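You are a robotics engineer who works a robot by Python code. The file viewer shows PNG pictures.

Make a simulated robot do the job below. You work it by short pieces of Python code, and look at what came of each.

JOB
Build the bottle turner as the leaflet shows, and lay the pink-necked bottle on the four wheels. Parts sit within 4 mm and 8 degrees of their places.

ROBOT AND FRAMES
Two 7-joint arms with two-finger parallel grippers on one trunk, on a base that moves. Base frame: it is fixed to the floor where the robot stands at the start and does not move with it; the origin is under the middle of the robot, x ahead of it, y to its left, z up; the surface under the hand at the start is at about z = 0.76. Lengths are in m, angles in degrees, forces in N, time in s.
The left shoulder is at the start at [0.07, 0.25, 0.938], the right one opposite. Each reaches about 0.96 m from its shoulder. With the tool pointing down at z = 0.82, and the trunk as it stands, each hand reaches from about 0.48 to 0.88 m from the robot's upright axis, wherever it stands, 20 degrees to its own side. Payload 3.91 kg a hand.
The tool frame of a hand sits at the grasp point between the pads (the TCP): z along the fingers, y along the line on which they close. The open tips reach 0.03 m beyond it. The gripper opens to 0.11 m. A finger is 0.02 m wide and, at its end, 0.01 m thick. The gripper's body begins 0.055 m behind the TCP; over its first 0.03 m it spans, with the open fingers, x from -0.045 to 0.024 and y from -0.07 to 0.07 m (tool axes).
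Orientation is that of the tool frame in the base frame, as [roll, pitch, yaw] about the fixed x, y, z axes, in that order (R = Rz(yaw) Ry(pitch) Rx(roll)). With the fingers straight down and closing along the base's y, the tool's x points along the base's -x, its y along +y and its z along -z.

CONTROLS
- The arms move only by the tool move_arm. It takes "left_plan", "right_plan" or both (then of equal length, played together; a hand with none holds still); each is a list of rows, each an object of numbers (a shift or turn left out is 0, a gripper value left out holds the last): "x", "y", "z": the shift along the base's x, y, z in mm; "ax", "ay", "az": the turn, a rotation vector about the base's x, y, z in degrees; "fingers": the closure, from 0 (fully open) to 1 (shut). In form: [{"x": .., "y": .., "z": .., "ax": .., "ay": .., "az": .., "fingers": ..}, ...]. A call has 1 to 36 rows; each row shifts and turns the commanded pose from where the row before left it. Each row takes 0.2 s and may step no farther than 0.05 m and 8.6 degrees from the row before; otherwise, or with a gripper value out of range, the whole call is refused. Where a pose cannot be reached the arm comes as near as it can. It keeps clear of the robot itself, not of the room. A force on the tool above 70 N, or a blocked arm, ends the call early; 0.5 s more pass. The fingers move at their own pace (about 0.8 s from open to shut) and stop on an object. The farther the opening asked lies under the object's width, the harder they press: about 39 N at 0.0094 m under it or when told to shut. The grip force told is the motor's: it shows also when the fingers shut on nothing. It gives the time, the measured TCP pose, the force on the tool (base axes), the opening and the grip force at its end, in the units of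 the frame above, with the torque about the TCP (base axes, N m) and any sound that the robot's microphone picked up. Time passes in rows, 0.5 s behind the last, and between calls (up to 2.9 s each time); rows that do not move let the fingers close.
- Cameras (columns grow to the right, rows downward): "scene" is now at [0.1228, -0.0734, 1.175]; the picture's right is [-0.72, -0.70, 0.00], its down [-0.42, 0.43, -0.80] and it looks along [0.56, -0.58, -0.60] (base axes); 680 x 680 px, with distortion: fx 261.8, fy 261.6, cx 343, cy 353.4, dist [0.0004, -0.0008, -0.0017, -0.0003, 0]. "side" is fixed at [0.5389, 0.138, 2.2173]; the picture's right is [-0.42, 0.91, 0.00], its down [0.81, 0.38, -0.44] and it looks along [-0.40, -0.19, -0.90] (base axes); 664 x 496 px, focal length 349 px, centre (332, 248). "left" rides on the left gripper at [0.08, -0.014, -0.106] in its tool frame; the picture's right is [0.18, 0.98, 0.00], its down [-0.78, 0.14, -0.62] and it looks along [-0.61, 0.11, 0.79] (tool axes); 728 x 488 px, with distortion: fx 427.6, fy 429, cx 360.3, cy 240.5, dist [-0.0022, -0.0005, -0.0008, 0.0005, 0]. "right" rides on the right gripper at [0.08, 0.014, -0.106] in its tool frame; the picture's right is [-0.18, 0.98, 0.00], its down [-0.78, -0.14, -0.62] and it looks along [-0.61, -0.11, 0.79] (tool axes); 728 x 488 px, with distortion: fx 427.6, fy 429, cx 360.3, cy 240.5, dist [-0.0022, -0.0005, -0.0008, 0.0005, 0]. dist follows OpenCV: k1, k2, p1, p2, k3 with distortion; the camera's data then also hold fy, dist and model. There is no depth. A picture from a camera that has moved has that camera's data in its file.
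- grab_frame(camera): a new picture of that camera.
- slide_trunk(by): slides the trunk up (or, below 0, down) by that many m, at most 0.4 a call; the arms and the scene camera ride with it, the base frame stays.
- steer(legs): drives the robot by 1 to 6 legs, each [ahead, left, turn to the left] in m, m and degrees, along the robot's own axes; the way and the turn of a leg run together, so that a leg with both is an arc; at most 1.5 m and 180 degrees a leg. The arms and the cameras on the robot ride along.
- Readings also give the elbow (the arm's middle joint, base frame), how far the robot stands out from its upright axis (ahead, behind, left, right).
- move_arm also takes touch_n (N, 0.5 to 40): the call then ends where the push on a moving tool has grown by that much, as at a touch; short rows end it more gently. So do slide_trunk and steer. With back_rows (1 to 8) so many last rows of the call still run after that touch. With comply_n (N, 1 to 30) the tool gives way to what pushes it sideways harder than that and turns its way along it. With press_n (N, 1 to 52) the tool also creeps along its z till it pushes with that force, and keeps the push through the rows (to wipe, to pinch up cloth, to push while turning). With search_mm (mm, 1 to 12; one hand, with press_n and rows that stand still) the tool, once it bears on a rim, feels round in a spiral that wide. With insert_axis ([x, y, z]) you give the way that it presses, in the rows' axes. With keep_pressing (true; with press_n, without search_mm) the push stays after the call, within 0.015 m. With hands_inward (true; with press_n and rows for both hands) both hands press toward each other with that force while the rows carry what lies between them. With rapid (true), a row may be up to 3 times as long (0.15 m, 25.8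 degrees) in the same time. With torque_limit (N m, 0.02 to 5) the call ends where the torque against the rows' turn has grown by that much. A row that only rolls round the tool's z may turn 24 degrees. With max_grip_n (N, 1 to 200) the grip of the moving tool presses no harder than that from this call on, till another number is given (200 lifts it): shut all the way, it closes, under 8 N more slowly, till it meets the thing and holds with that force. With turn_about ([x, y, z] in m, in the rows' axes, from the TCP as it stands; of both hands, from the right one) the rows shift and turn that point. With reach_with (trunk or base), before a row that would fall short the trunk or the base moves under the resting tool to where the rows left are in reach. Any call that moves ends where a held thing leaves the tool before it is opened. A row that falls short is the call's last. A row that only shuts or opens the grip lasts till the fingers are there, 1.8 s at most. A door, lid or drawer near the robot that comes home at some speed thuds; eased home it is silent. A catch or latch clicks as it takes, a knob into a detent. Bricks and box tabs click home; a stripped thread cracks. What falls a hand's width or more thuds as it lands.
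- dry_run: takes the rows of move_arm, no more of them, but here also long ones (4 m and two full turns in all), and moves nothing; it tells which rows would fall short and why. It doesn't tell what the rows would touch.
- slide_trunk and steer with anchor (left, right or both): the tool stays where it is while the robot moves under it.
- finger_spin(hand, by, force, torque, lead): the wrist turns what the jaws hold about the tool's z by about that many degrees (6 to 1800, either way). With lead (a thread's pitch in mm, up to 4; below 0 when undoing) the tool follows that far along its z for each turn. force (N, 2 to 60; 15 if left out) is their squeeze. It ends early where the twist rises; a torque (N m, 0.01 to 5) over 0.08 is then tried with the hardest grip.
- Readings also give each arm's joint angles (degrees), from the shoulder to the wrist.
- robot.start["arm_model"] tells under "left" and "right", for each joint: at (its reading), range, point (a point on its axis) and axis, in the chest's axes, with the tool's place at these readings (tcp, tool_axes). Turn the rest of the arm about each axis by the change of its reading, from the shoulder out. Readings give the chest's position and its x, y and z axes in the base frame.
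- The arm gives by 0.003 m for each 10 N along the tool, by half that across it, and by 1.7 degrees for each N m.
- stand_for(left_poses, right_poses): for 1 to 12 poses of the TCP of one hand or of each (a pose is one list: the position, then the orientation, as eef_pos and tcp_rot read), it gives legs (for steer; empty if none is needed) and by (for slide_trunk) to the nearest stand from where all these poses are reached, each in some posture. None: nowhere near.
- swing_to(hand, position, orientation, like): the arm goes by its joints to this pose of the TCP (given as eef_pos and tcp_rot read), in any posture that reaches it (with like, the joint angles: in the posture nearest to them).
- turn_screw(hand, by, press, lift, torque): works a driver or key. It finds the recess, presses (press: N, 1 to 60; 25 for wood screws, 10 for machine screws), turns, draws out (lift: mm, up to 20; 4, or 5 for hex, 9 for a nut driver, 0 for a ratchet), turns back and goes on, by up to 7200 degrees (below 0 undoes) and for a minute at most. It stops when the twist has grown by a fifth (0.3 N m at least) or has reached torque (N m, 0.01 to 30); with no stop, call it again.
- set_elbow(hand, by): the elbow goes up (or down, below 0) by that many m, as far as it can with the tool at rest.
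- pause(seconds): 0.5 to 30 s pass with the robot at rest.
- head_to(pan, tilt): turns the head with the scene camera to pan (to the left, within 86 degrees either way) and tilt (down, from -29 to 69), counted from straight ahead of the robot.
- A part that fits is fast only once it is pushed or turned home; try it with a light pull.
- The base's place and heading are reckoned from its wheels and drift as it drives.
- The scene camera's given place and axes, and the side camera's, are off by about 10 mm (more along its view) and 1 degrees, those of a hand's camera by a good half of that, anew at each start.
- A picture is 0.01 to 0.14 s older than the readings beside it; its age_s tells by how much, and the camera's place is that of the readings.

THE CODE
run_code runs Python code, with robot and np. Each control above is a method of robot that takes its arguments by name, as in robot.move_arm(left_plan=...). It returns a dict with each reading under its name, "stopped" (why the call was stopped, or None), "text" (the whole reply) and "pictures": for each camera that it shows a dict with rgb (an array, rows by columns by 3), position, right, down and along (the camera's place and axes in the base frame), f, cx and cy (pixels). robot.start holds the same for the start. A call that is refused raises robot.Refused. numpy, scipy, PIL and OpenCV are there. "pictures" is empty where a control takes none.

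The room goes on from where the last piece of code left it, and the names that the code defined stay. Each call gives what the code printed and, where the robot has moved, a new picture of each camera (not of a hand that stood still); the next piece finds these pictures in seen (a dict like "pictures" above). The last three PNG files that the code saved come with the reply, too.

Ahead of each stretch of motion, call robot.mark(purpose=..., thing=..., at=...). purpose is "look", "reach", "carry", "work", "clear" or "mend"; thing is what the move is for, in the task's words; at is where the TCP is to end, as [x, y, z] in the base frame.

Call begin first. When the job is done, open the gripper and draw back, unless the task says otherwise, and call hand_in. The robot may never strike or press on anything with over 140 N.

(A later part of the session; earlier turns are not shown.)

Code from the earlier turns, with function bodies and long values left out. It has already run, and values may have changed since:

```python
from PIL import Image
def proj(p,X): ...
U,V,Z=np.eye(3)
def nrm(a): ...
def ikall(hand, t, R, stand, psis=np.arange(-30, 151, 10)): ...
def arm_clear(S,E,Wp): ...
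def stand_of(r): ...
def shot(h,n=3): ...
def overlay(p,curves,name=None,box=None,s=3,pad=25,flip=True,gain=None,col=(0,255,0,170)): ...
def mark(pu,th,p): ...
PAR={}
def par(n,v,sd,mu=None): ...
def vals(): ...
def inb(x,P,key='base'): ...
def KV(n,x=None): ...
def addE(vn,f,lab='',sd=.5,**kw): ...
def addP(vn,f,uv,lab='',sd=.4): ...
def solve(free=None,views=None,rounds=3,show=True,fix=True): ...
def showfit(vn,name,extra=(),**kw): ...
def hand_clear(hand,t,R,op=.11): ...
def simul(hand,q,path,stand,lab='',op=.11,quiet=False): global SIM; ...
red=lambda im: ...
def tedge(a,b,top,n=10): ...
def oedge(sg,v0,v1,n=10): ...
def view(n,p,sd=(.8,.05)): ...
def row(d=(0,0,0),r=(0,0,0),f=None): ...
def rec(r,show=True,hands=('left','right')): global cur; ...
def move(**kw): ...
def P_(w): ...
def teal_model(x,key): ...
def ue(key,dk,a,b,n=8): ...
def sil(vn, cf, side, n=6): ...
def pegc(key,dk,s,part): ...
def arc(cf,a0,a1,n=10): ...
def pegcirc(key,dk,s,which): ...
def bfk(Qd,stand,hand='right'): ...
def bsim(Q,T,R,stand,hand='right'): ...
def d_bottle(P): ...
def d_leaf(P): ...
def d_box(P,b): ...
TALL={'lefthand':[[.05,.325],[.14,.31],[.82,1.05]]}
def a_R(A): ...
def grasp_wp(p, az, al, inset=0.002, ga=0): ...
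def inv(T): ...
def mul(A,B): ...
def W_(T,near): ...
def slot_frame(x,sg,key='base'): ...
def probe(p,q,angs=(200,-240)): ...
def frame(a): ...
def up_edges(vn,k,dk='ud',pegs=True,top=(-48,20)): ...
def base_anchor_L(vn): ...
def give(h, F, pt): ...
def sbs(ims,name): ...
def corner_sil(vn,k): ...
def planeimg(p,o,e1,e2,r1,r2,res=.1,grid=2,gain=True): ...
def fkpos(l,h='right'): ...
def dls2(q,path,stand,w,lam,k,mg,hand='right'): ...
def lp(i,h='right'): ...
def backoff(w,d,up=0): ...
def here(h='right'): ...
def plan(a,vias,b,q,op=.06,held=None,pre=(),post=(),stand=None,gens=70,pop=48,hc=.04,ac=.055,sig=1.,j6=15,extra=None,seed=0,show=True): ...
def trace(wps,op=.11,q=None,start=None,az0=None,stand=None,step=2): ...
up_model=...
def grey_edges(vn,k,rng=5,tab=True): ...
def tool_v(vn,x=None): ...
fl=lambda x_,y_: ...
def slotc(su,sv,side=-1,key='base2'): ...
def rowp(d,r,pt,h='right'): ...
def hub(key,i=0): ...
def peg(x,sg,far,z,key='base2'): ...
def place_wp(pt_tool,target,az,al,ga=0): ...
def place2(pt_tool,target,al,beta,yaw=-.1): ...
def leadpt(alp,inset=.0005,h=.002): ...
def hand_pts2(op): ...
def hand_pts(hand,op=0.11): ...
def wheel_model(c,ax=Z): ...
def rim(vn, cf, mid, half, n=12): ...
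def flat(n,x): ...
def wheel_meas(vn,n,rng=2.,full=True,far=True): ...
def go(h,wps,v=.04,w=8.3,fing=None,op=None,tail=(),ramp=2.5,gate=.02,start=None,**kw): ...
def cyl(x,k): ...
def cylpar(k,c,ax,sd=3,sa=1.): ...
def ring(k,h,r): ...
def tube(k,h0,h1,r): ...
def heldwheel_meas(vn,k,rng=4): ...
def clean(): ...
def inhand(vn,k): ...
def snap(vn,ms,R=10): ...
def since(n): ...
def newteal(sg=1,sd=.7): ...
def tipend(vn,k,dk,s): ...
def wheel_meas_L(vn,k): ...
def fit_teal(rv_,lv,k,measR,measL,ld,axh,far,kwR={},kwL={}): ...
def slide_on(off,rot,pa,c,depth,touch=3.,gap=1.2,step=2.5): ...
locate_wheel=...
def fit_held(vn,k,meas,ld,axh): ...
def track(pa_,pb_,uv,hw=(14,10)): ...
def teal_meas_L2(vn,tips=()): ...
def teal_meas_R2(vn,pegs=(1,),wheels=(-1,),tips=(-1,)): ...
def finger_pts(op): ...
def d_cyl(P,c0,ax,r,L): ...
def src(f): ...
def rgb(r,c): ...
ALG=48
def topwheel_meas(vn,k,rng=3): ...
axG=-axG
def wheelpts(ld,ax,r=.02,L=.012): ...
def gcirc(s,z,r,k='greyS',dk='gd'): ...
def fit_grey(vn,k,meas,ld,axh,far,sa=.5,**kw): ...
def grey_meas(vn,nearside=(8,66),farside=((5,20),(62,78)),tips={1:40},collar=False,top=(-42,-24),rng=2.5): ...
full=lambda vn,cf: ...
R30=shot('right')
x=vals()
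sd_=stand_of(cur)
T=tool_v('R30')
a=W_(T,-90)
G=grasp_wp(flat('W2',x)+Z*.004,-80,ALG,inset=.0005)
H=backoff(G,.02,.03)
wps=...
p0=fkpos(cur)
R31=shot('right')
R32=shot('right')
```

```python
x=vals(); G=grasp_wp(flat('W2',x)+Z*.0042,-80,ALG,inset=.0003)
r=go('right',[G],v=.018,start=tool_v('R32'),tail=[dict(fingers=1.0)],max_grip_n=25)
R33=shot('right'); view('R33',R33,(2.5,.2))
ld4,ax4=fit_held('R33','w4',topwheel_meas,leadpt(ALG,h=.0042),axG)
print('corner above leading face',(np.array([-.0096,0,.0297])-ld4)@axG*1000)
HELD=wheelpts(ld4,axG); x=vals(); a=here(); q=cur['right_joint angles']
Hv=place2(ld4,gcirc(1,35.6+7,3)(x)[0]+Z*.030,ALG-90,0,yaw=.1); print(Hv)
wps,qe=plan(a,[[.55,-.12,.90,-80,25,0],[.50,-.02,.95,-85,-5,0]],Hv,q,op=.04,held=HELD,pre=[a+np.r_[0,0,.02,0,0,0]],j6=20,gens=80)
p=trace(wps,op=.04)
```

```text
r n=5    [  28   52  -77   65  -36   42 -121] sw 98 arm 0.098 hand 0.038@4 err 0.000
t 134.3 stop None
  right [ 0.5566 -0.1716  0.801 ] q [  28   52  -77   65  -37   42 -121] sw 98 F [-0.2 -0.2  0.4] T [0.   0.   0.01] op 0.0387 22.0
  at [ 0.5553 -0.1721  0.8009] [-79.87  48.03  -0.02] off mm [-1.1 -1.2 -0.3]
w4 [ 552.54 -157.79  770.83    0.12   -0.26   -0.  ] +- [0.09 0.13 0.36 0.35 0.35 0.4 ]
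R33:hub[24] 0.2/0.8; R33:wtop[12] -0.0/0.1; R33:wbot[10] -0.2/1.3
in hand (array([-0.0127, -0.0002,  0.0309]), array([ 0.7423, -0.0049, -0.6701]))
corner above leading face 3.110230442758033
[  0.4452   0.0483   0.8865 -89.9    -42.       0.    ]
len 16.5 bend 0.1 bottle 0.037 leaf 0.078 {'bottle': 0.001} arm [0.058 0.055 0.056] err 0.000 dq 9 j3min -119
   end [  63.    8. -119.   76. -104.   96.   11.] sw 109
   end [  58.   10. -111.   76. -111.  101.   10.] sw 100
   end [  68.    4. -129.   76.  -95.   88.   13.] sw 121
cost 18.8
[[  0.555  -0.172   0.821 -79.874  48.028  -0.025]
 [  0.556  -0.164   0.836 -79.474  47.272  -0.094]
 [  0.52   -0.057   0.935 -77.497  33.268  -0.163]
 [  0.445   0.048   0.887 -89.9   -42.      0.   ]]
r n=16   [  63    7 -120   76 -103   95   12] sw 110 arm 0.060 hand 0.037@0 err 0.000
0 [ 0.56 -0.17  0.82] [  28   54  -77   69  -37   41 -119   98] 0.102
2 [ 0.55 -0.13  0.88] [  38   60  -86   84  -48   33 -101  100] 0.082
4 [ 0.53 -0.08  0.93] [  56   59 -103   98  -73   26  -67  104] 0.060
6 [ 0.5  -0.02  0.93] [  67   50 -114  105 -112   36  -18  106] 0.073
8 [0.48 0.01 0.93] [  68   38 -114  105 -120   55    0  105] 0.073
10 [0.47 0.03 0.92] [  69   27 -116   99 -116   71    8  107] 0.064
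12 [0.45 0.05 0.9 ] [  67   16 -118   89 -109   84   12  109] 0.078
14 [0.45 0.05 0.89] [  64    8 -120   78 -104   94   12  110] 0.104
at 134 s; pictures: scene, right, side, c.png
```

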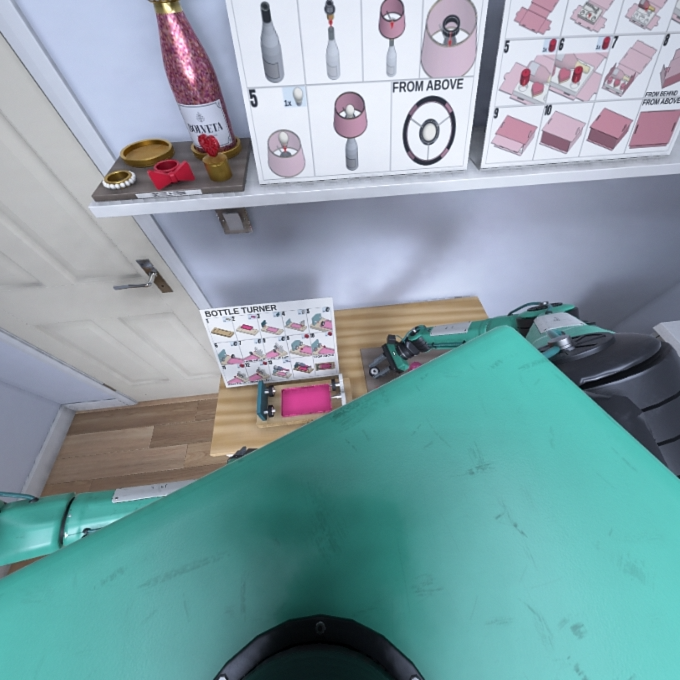

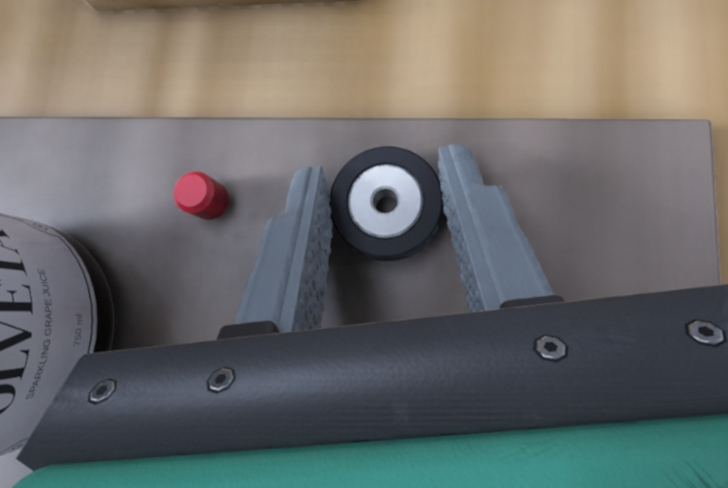

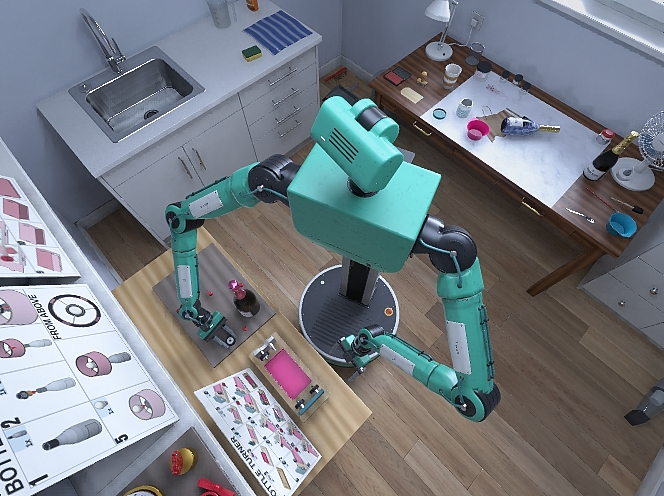

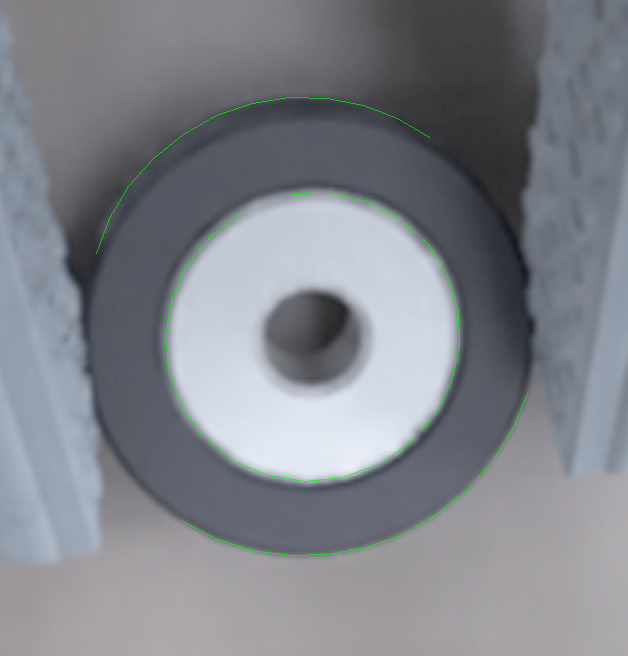

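```python
Pf=place2(ld4,gcirc(1,23,3)(x)[0],ALG-90,0)
mark('carry','fourth wheel onto the near grey axle',Pf); r=go('right',wps)
R34=shot('right'); view('R34',R34,(2.5,.2))
overlay(KV('R34'),up_model(x,'greyS','gd'),'a.png',s=4,gain=.8,pad=40)
```

```text
r n=16   [  63    7 -120   76 -103   95   12] sw 110 arm 0.060 hand 0.037@0 err 0.000
t 138.6 stop None
  right [0.446  0.0473 0.8866] q [  65    7 -122   77 -101   94   12] sw 113 F [-0.2 -0.9 -0.3] T [-0.02 -0.02  0.  ] op 0.0387 22.5
  at [0.4448 0.0473 0.8858] [-89.71 -42.18   0.19] off mm [-0.5 -1.  -0.7]
at 139 s; pictures: scene, right, side, a.png
```

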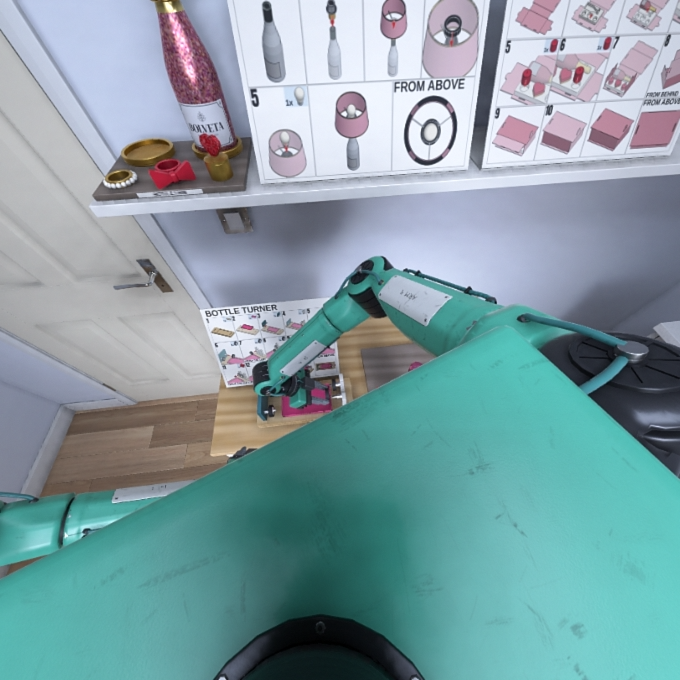

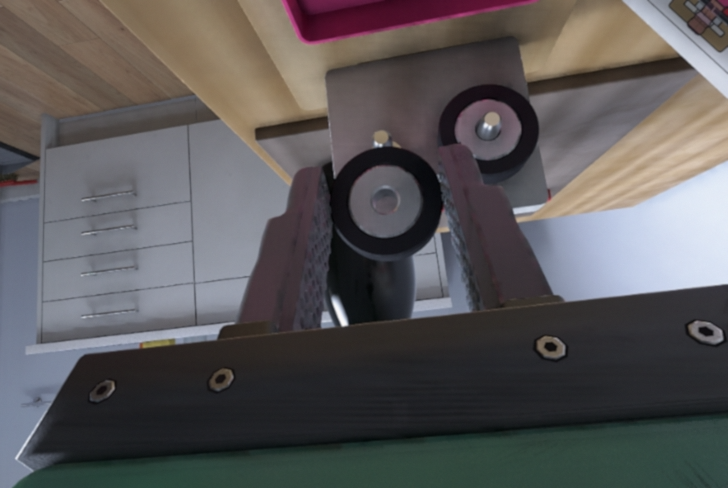

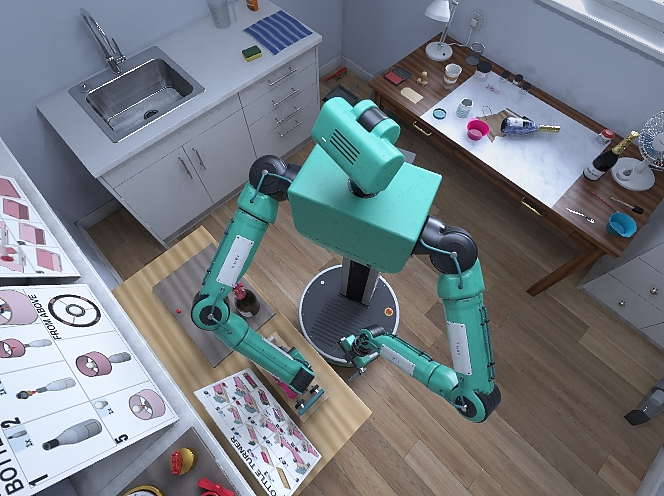

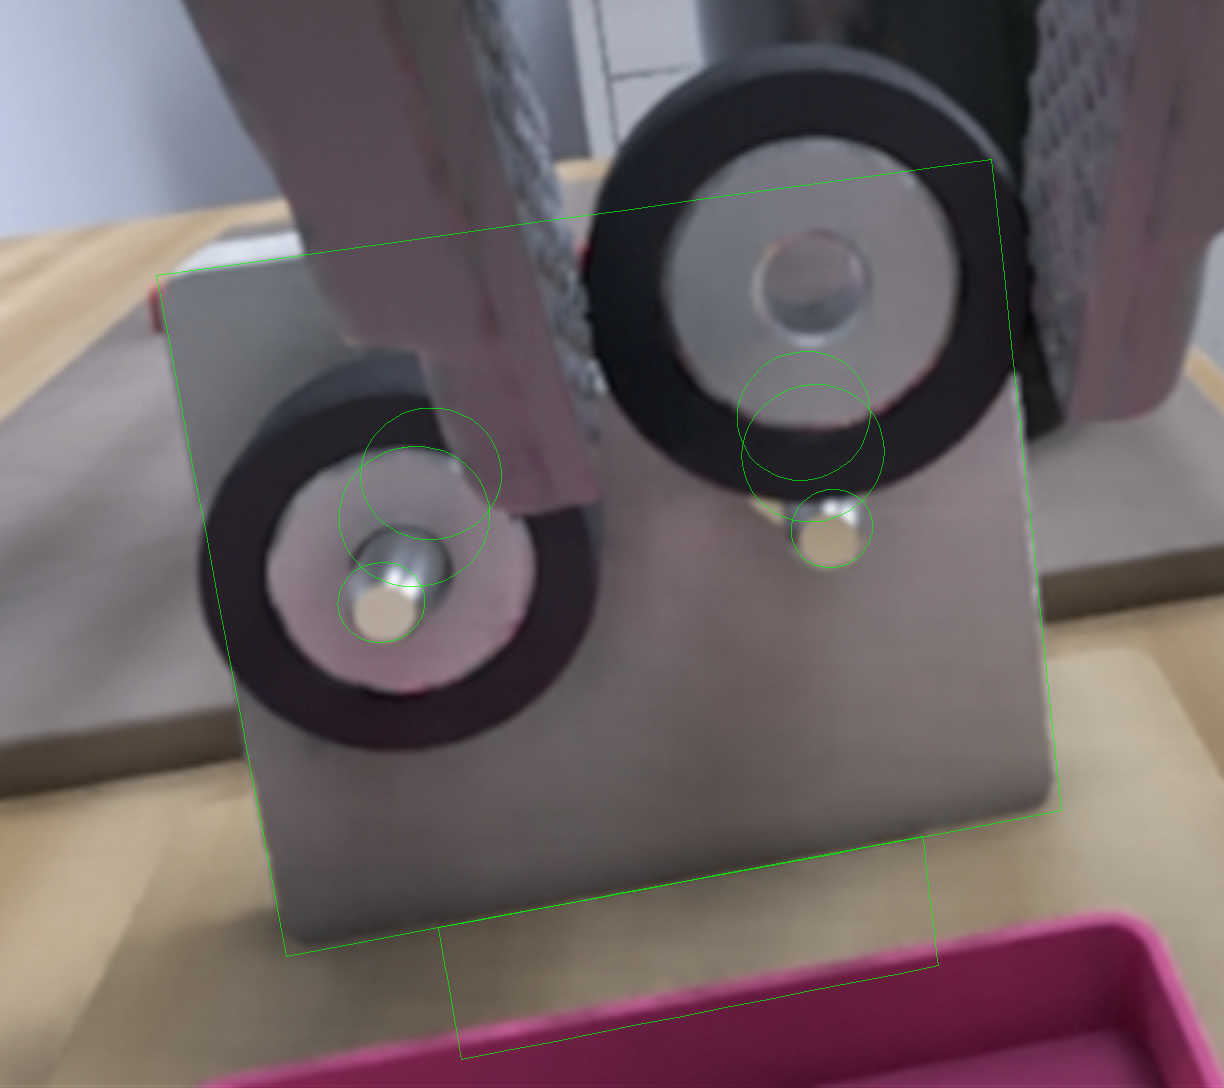

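```python
def tipc(vn,cf,R=11):
    p=KV(vn); uv=proj(p,cf(vals())[0]); im=p['rgb'].astype(float); F=im[...,1]-im[...,2]
    for it in range(4):
        yy,xx=np.mgrid[int(uv[1])-R-1:int(uv[1])+R+2,int(uv[0])-R-1:int(uv[0])+R+2]; f_=F[yy,xx]; rr=np.hypot(xx-uv[0],yy-uv[1]); hi=np.percentile(f_[rr<R],90); lo=np.median(f_[(rr>R-2)&(rr<R+1)])
        w=np.clip((f_-lo)/(hi-lo)*2.5-.75,0,1)*(rr<R); uv=np.array([(w*xx).sum(),(w*yy).sum()])/w.sum()
    return uv,np.sqrt(w.sum()/np.pi)
def onwheel(s,key,h,r): return lambda x:(inb(x,[s*x['gd'][2],x['gd'][3]-.25,13.4+x[key][0]+h],'greyS'),frame(x['greyS'])[1][:,2],r*1e-3)
def fit_grey2(vn,k,meas,ld,axh,far,cent=(),wheels={},sa=.4,**kw):
    clean(); newteal(-1); PAR['v_'+vn][0][:3]-=snap(vn,grey_meas(vn,tips={},**kw),8); fr=[]
    for s in cent: uv,rr=tipc(vn,gcirc(s,35.6,3)); addP(vn,lambda x,s=s:gcirc(s,35.6,3)(x)[0],uv,'tc%d'%s,.25); print(s,uv,rr)
    for s,(m,h) in wheels.items():
        key='wz%d'%s; par(key,[0.5],2); fr.append(key); addE(vn,rim(vn,onwheel(s,key,11.7,19.7),m,h,16),'wr%d'%s,rng=2.5); addE(vn,rim(vn,onwheel(s,key,11.7,12.8),m,h,14),'wh%d'%s,rng=2.5,sd=.8)
    if k: T=tool_v(vn); cylpar(k,T[0]+T[1]@ld,T[1]@axh,3,sa); meas(vn,k); fr.append(k)
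    solve(free=['greyS','v_'+vn]+fr,views=[vn],rounds=4,fix=False); x=vals(); pa=frame(x['greyS'])[1][:,2]; showfit(vn,'a.png',s=5,gain=.7,pad=15)
    if not k: return
    c,ax=cyl(x,k); tip=gcirc(-far,35.6,3)(x)[0]
    off=(tip-c)*1000; rot=np.degrees(np.cross(ax,pa)); print('TIP - PART',off,'turn',rot,'peg axis',pa,'in hand',inhand(vn,k)); return off,rot,pa,c
off,rot,pa,c=fit_grey2('R34','w4',topwheel_meas,ld4,axG,-1,cent=(1,-1),wheels={-1:(180,80)},nearside=(8,52),farside=((5,32),(66,78)),top=(-42,-34))
```

```text
1 [380.4937 136.3085] 6.82251416344549
-1 [491.3775 118.3237] 7.464346774507031
greyS [467.25 -23.75 784.72  -0.45  -0.02   0.55  -1.  ] +- [0.64 0.66 0.1  0.22 0.05 0.19 0.  ]
v_R34 [ 0.03  0.75 -1.56 -0.02 -0.06 -0.24] +- 
wz-1 [0.59] +- [0.18]
w4 [444.65  18.39 872.47   0.34   0.     0.06] +- [0.65 0.77 0.25 0.34 0.4  0.35]
R34:s1[14] -0.0/0.9; R34:s-1[9] 0.0/0.3; R34:s-1[4] 0.7/0.2; R34:bot[12] -0.2/0.1; R34:top[7] 1.4/0.0; R34:tc1[2] -0.3/0.5; R34:tc-1[2] 0.2/0.3; R34:wr-1[16] 0.0/0.4; R34:wh-1[14] -0.3/0.5; R34:hub[24] -0.1/0.8; R34:wtop[11] -0.0/0.2; R34:wbot[12] 0.1/0.2
TIP - PART [  0.2549  -6.3127 -31.2431] turn [-0.6032 -0.0042  0.2004] peg axis [-0.0096  0.9999 -0.0078] in hand (array([-0.0128, -0.0002,  0.031 ]), array([ 0.7394, -0.0013, -0.6733]))
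at 139 s; pictures: a.png
```

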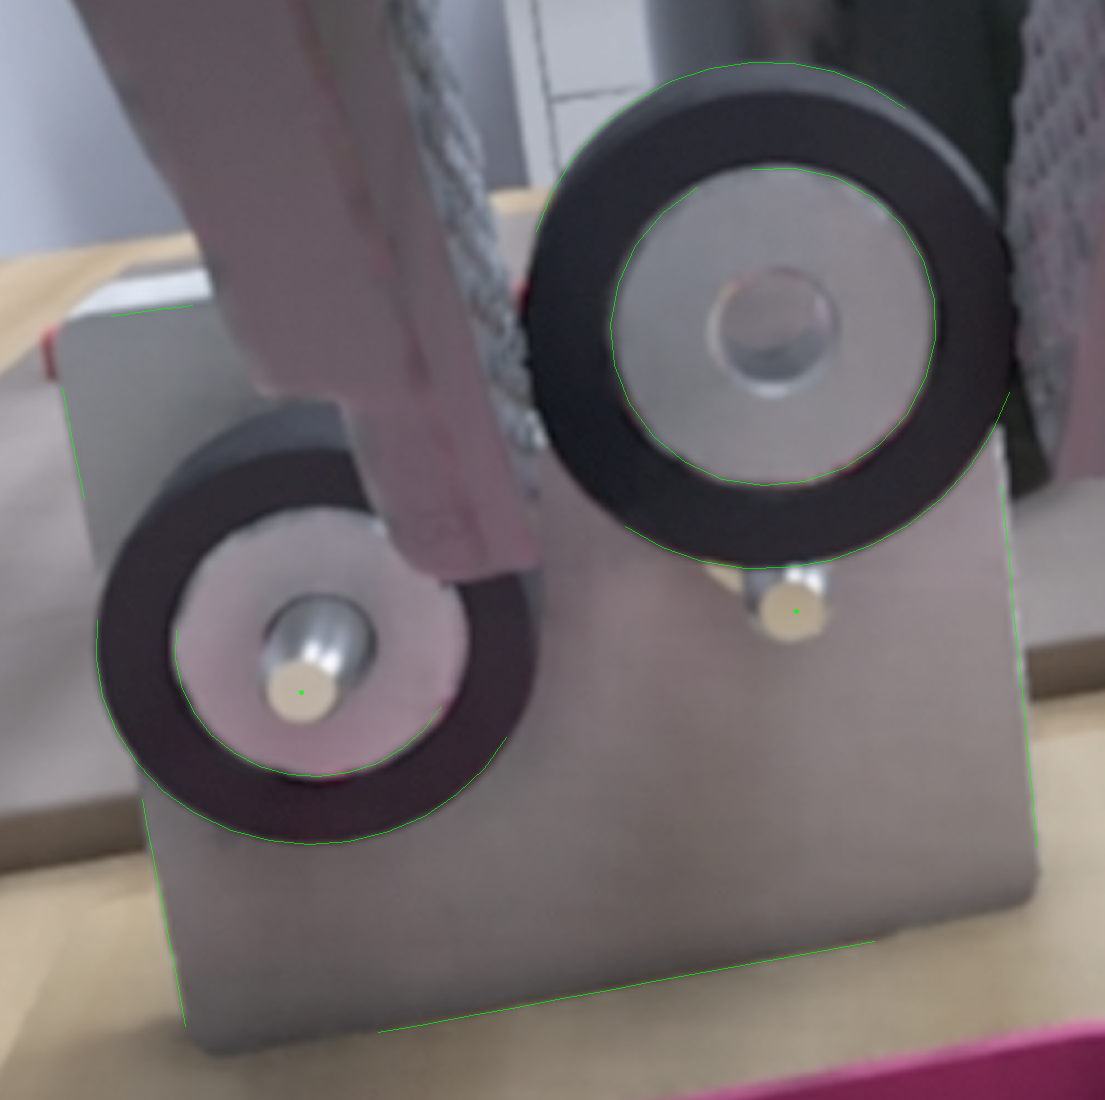

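```python
ld4b,_=inhand('R34','w4'); d=off+np.array([-.15,3.0,.3]); p0=fkpos(cur)
r=move(right_plan=[row(d*k) for k in (.2,.33,.3,.17)]); print((fkpos(cur)-p0)*1000,d)
R35=shot('right'); view('R35',R35,(2.5,.2)); x=vals()
overlay(KV('R35'),up_model(x,'greyS','gd'),'b.png',s=4,gain=.8,pad=40)
```

```text
t 139.8 stop None
  right [0.4446 0.0444 0.8558] q [  62    6 -123   72 -103   91   10] sw 113 F [ 0.4 -0.4 -0.1] T [ 0.01  0.01 -0.02] op 0.0387 22.8
[ -0.0321  -2.9781 -30.5597] [  0.1049  -3.3127 -30.9431]
at 140 s; pictures: scene, right, side, b.png
```

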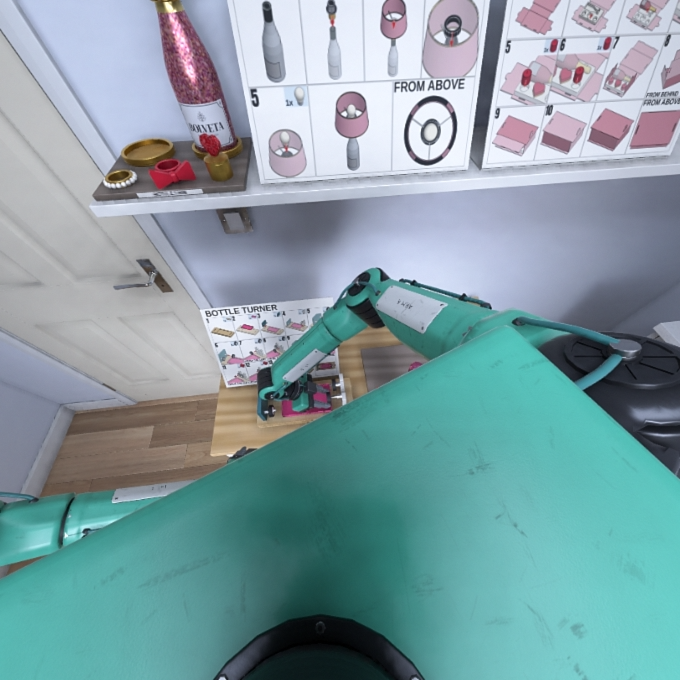

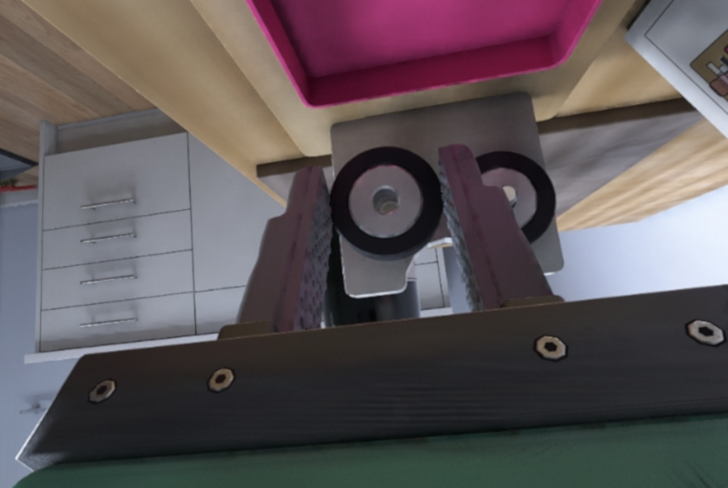

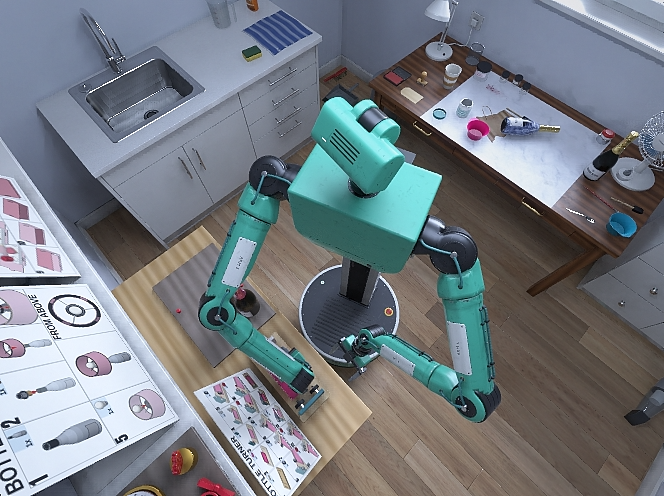

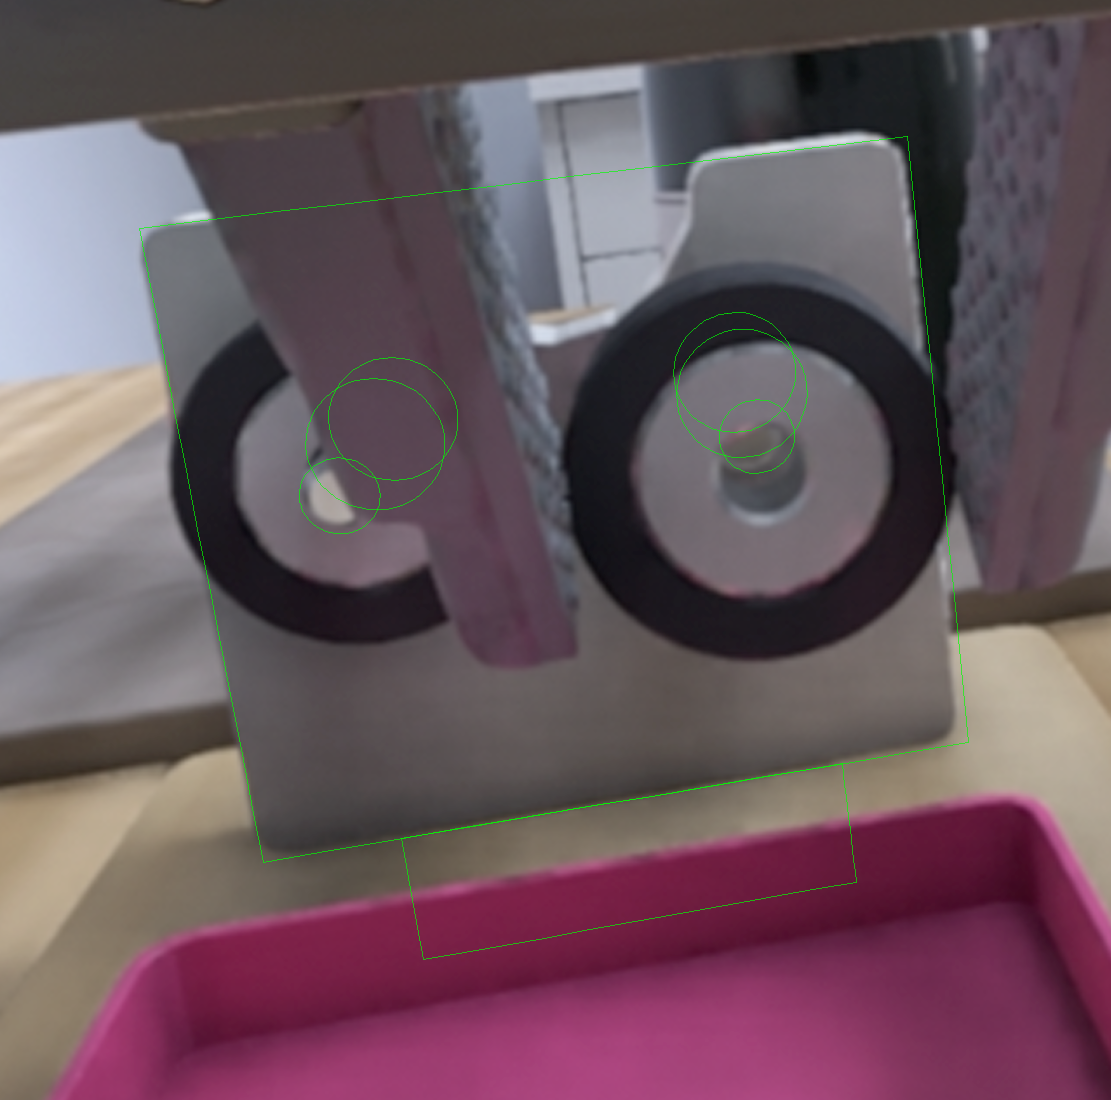

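```python
off,rot,pa,c=fit_grey2('R35','w4',topwheel_meas,ld4b,axG,-1,wheels={-1:(180,55)},nearside=(6,22),farside=((5,32),(66,79)),top=(24,42))
x=vals(); cs=[full('R35',gcirc(1,35.6,3)),full('R35',ring('w4',0.5,4.25)),full('R35',ring('w4',11.2,4.25))]
sbs([overlay(KV('R35'),cs,s=14,pad=8,gain=.7),overlay(KV('R35'),cs,s=14,pad=8,gain=.7,col=(0,0,0,0))],'b.png')
T=tool_v('R35')
for dep in (10,11,12,13):
    t=T[0]+(off-pa*dep)*1e-3
    print(dep,[ (round(d_cyl(finger_pts(op)@T[1].T+t,gcirc(-1,14,4)(x)[0],pa,.02,.012).min()*1000,1),round(d_cyl(finger_pts(op)@T[1].T+t,gcirc(-1,13.4,4)(x)[0],pa,.004,.0222).min()*1000,1)) for op in (.04,.048)])
```

```text
greyS [467.14 -23.86 784.72  -0.76  -0.     0.93  -1.  ] +- [0.64 0.66 0.1  0.37 0.05 0.27 0.  ]
v_R35 [-0.21 -0.01 -0.87 -0.06 -0.11  0.02] +- 
wz-1 [0.41] +- [0.43]
w4 [444.82  14.05 840.94   0.39   0.     0.2 ] +- [0.65 0.78 0.23 0.34 0.4  0.34]
R35:s1[5] 1.4/0.8; R35:s-1[9] 0.0/0.2; R35:s-1[4] -0.0/0.0; R35:bot[12] -0.2/0.3; R35:top[7] 0.2/0.1; R35:wr-1[16] 0.0/0.2; R35:wh-1[14] -0.1/0.4; R35:hub[24] -0.1/0.7; R35:wtop[12] -0.0/0.1; R35:wbot[10] 0.2/0.2
TIP - PART [-0.2423 -1.9277  0.1016] turn [-0.9625 -0.0117  0.2935] peg axis [-0.0162  0.9998 -0.0133] in hand (array([-0.0128, -0.0002,  0.0311]), array([ 0.7379, -0.0056, -0.6748]))
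10 [(np.float64(2.3), np.float64(9.5)), (np.float64(2.2), np.float64(5.5))]
11 [(np.float64(1.3), np.float64(9.5)), (np.float64(1.2), np.float64(5.5))]
12 [(np.float64(0.3), np.float64(9.5)), (np.float64(0.2), np.float64(5.5))]
13 [(np.float64(-0.7), np.float64(9.5)), (np.float64(-0.8), np.float64(5.5))]
at 140 s; pictures: a.png, b.png
```

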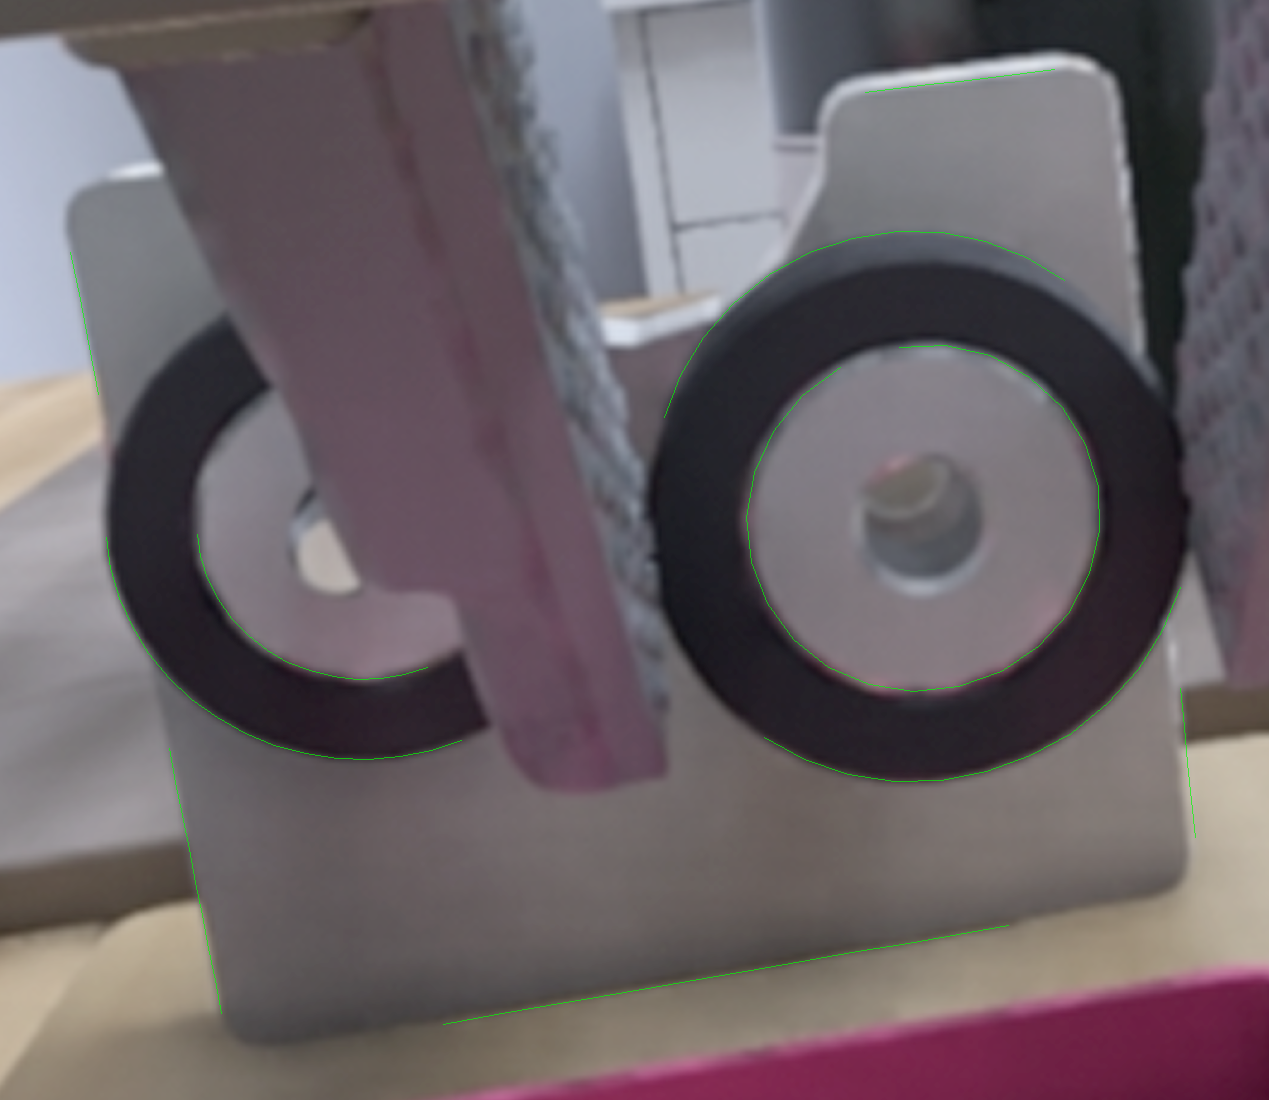

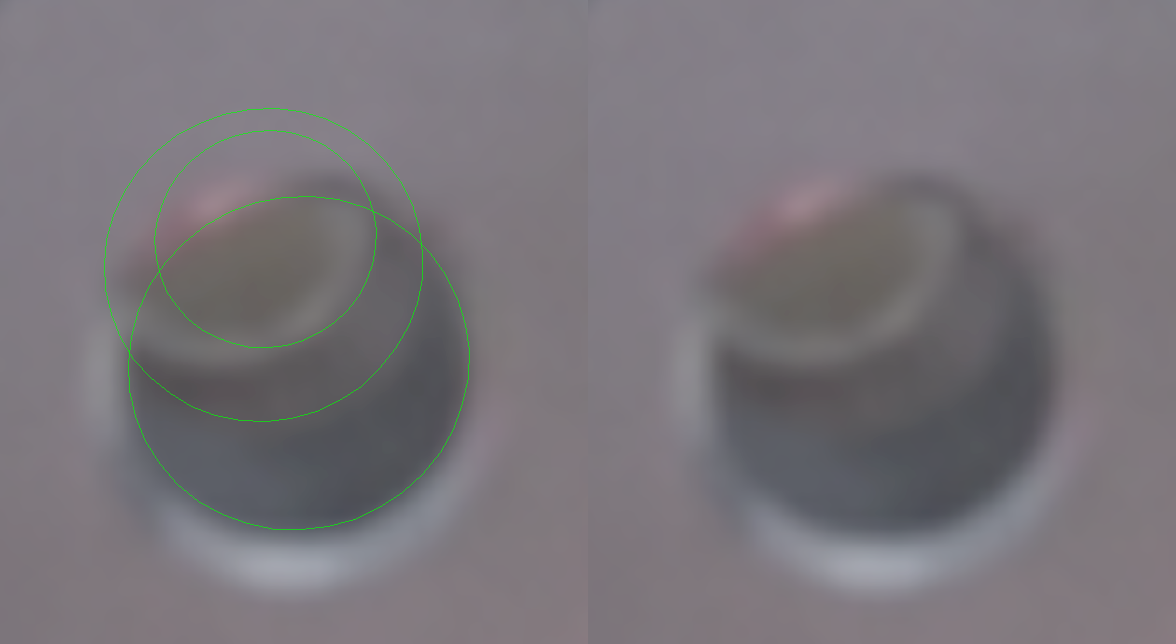

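```python
pa=nrm([-.008,1,0]); r=slide_on(np.array([.2,-2.2,-.15]),np.zeros(3),pa,c,12.0)
R36=shot('right'); view('R36',R36,(2.5,.2))
off,rot,pa_,c=fit_grey2('R36','w4',topwheel_meas,ld4b,axG,-1,cent=(1,),wheels={-1:(180,55)},nearside=(6,22),farside=((5,32),(66,79)),top=(24,42))
```

```text
t 141.7 stop stopped in row 7 (right hand): the force on the tool changed by as much as was asked; the commanded pose now lies on the row's line, as far along as the tool got
  right [0.4467 0.0411 0.8561] q [  62    6 -123   72 -103   91   10] sw 113 F [1.6 1.5 1.2] T [-0.01 -0.06  0.05] op 0.0387 23.3
  {'stopped in row 7 (right hand)': "the force on the tool changed by as much as was asked; the commanded pose now lies on the row's line, as far along as the tool got"}
moved [ 0.9641 -3.2735  0.1405] asked [  0.296  -14.1996  -0.15  ]
1 [386.1737 206.7802] 6.286578250205404
greyS [467.25 -23.95 784.72  -0.69  -0.01   0.6   -1.  ] +- [0.63 0.66 0.1  0.22 0.05 0.21 0.  ]
v_R36 [-1.74  1.24 -0.57 -0.11  0.02 -0.09] +- 
wz-1 [-0.76] +- [0.25]
w4 [445.27  11.26 841.5    0.38   0.     0.11] +- [0.65 0.77 0.22 0.34 0.4  0.33]
R36:s1[5] 1.1/0.6; R36:s-1[9] 0.1/0.2; R36:s-1[4] -0.4/0.0; R36:bot[12] -0.2/0.1; R36:top[7] 0.5/0.1; R36:tc1[2] -0.0/0.2; R36:wr-1[16] 0.0/0.2; R36:wh-1[14] 0.3/0.6; R36:hub[24] -0.1/0.7; R36:wtop[12] -0.0/0.1; R36:wbot[11] 0.3/0.8
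TIP - PART [-0.3847  0.8452 -0.4118] turn [-0.8012 -0.008   0.0282] peg axis [-0.0104  0.9999 -0.012 ] in hand (array([-0.0127, -0.0001,  0.0309]), array([ 0.7375, -0.0015, -0.6753]))
at 142 s; pictures: scene, right, side, a.png
```

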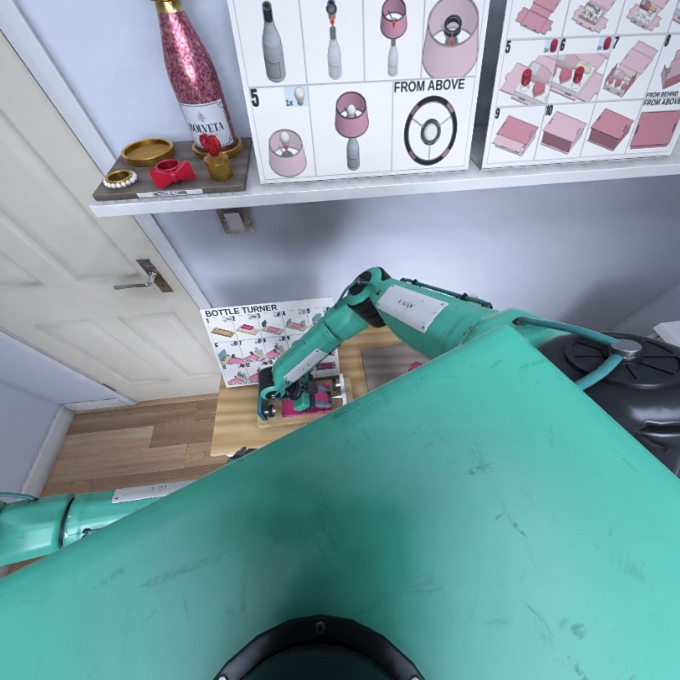

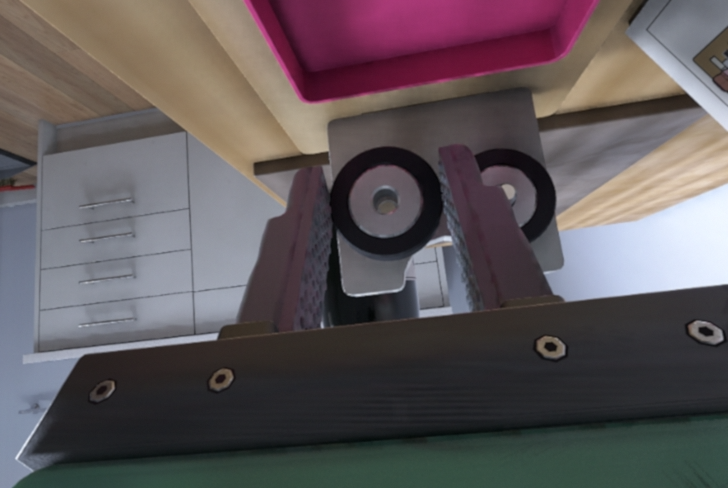

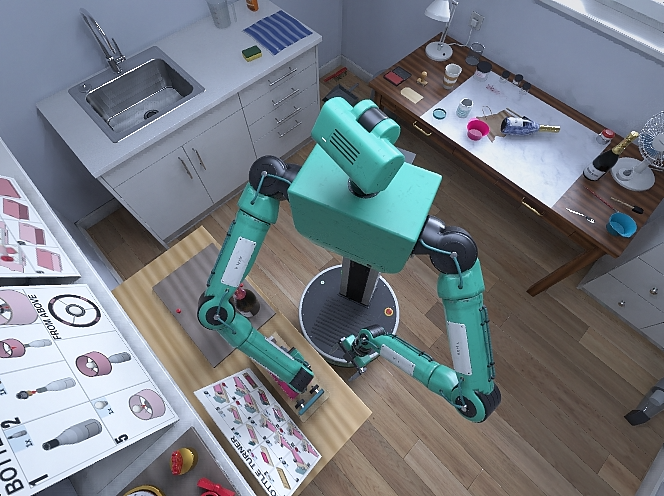

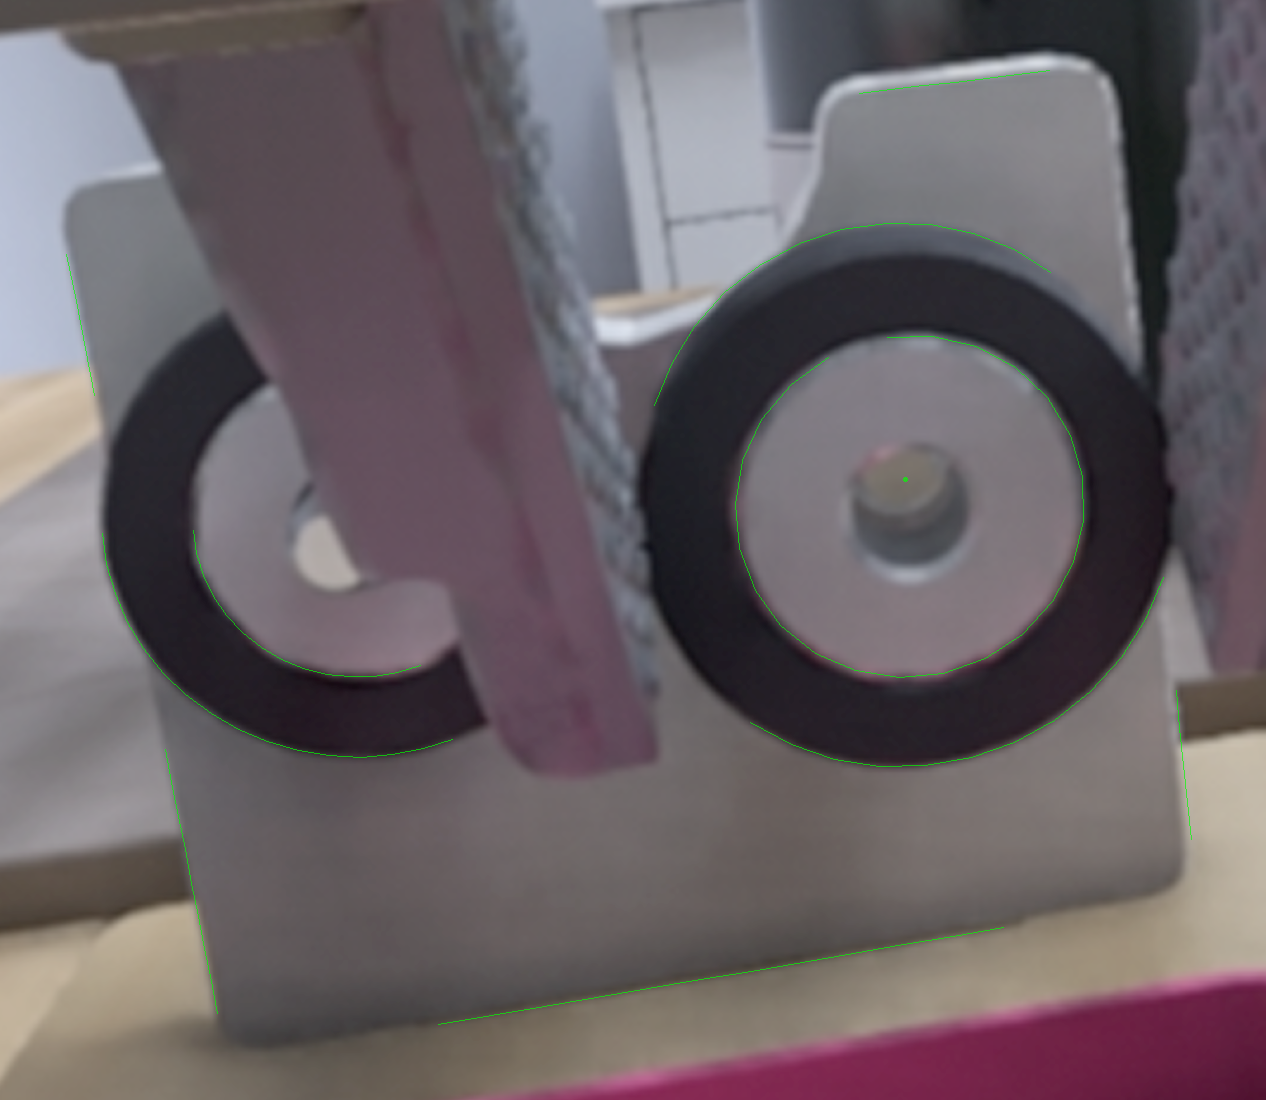

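```python
p0=fkpos(cur); r=move(right_plan=[row([.5,0,.4]),row([0,-1,0]),row([0,-1,0])]+[row([.02,-2.25,0])]*4,touch_n=3.); print((fkpos(cur)-p0)*1000)
R37=shot('right'); view('R37',R37,(2.5,.2))
off,rot,pa_,c=fit_grey2('R37','w4',topwheel_meas,ld4b,axG,-1,cent=(1,),wheels={-1:(180,55)},nearside=(6,22),farside=((5,32),(66,79)),top=(24,42))
```

```text
t 143.2 stop stopped in row 5 (right hand): the force on the tool changed by as much as was asked; the commanded pose now lies on the row's line, as far along as the tool got
  right [0.4481 0.0397 0.8564] q [  62    6 -123   72 -103   91   10] sw 113 F [-0.4  0.5 -0.5] T [ 0.02  0.02 -0.06] op 0.0387 23.5
  {'stopped in row 5 (right hand)': "the force on the tool changed by as much as was asked; the commanded pose now lies on the row's line, as far along as the tool got"}
[ 0.8444 -1.4504  0.5168]
1 [385.5341 206.5042] 6.861729908073647
greyS [467.39 -23.97 784.72  -0.26   0.01   0.27  -1.  ] +- [0.64 0.66 0.1  0.22 0.05 0.21 0.  ]
v_R37 [-1.11  0.28 -0.13 -0.09  0.09  0.13] +- 
wz-1 [-0.31] +- [0.25]
w4 [445.83  10.15 841.75   0.4    0.    -0.02] +- [0.65 0.77 0.22 0.34 0.4  0.34]
R37:s1[5] 0.7/0.7; R37:s-1[9] 0.1/0.3; R37:s-1[4] -0.3/0.1; R37:bot[12] -0.2/0.2; R37:top[7] 0.5/0.0; R37:tc1[2] -0.2/0.2; R37:wr-1[16] -0.0/0.5; R37:wh-1[14] 0.3/0.5; R37:hub[24] -0.1/0.7; R37:wtop[12] -0.0/0.1; R37:wbot[11] 0.2/0.2
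TIP - PART [-0.5834  1.6288 -0.3851] turn [-0.4001 -0.0023 -0.1008] peg axis [-0.0047  1.     -0.0045] in hand (array([-0.0128, -0.0002,  0.031 ]), array([ 0.7371,  0.0013, -0.6758]))
at 143 s; pictures: scene, side, a.png
```

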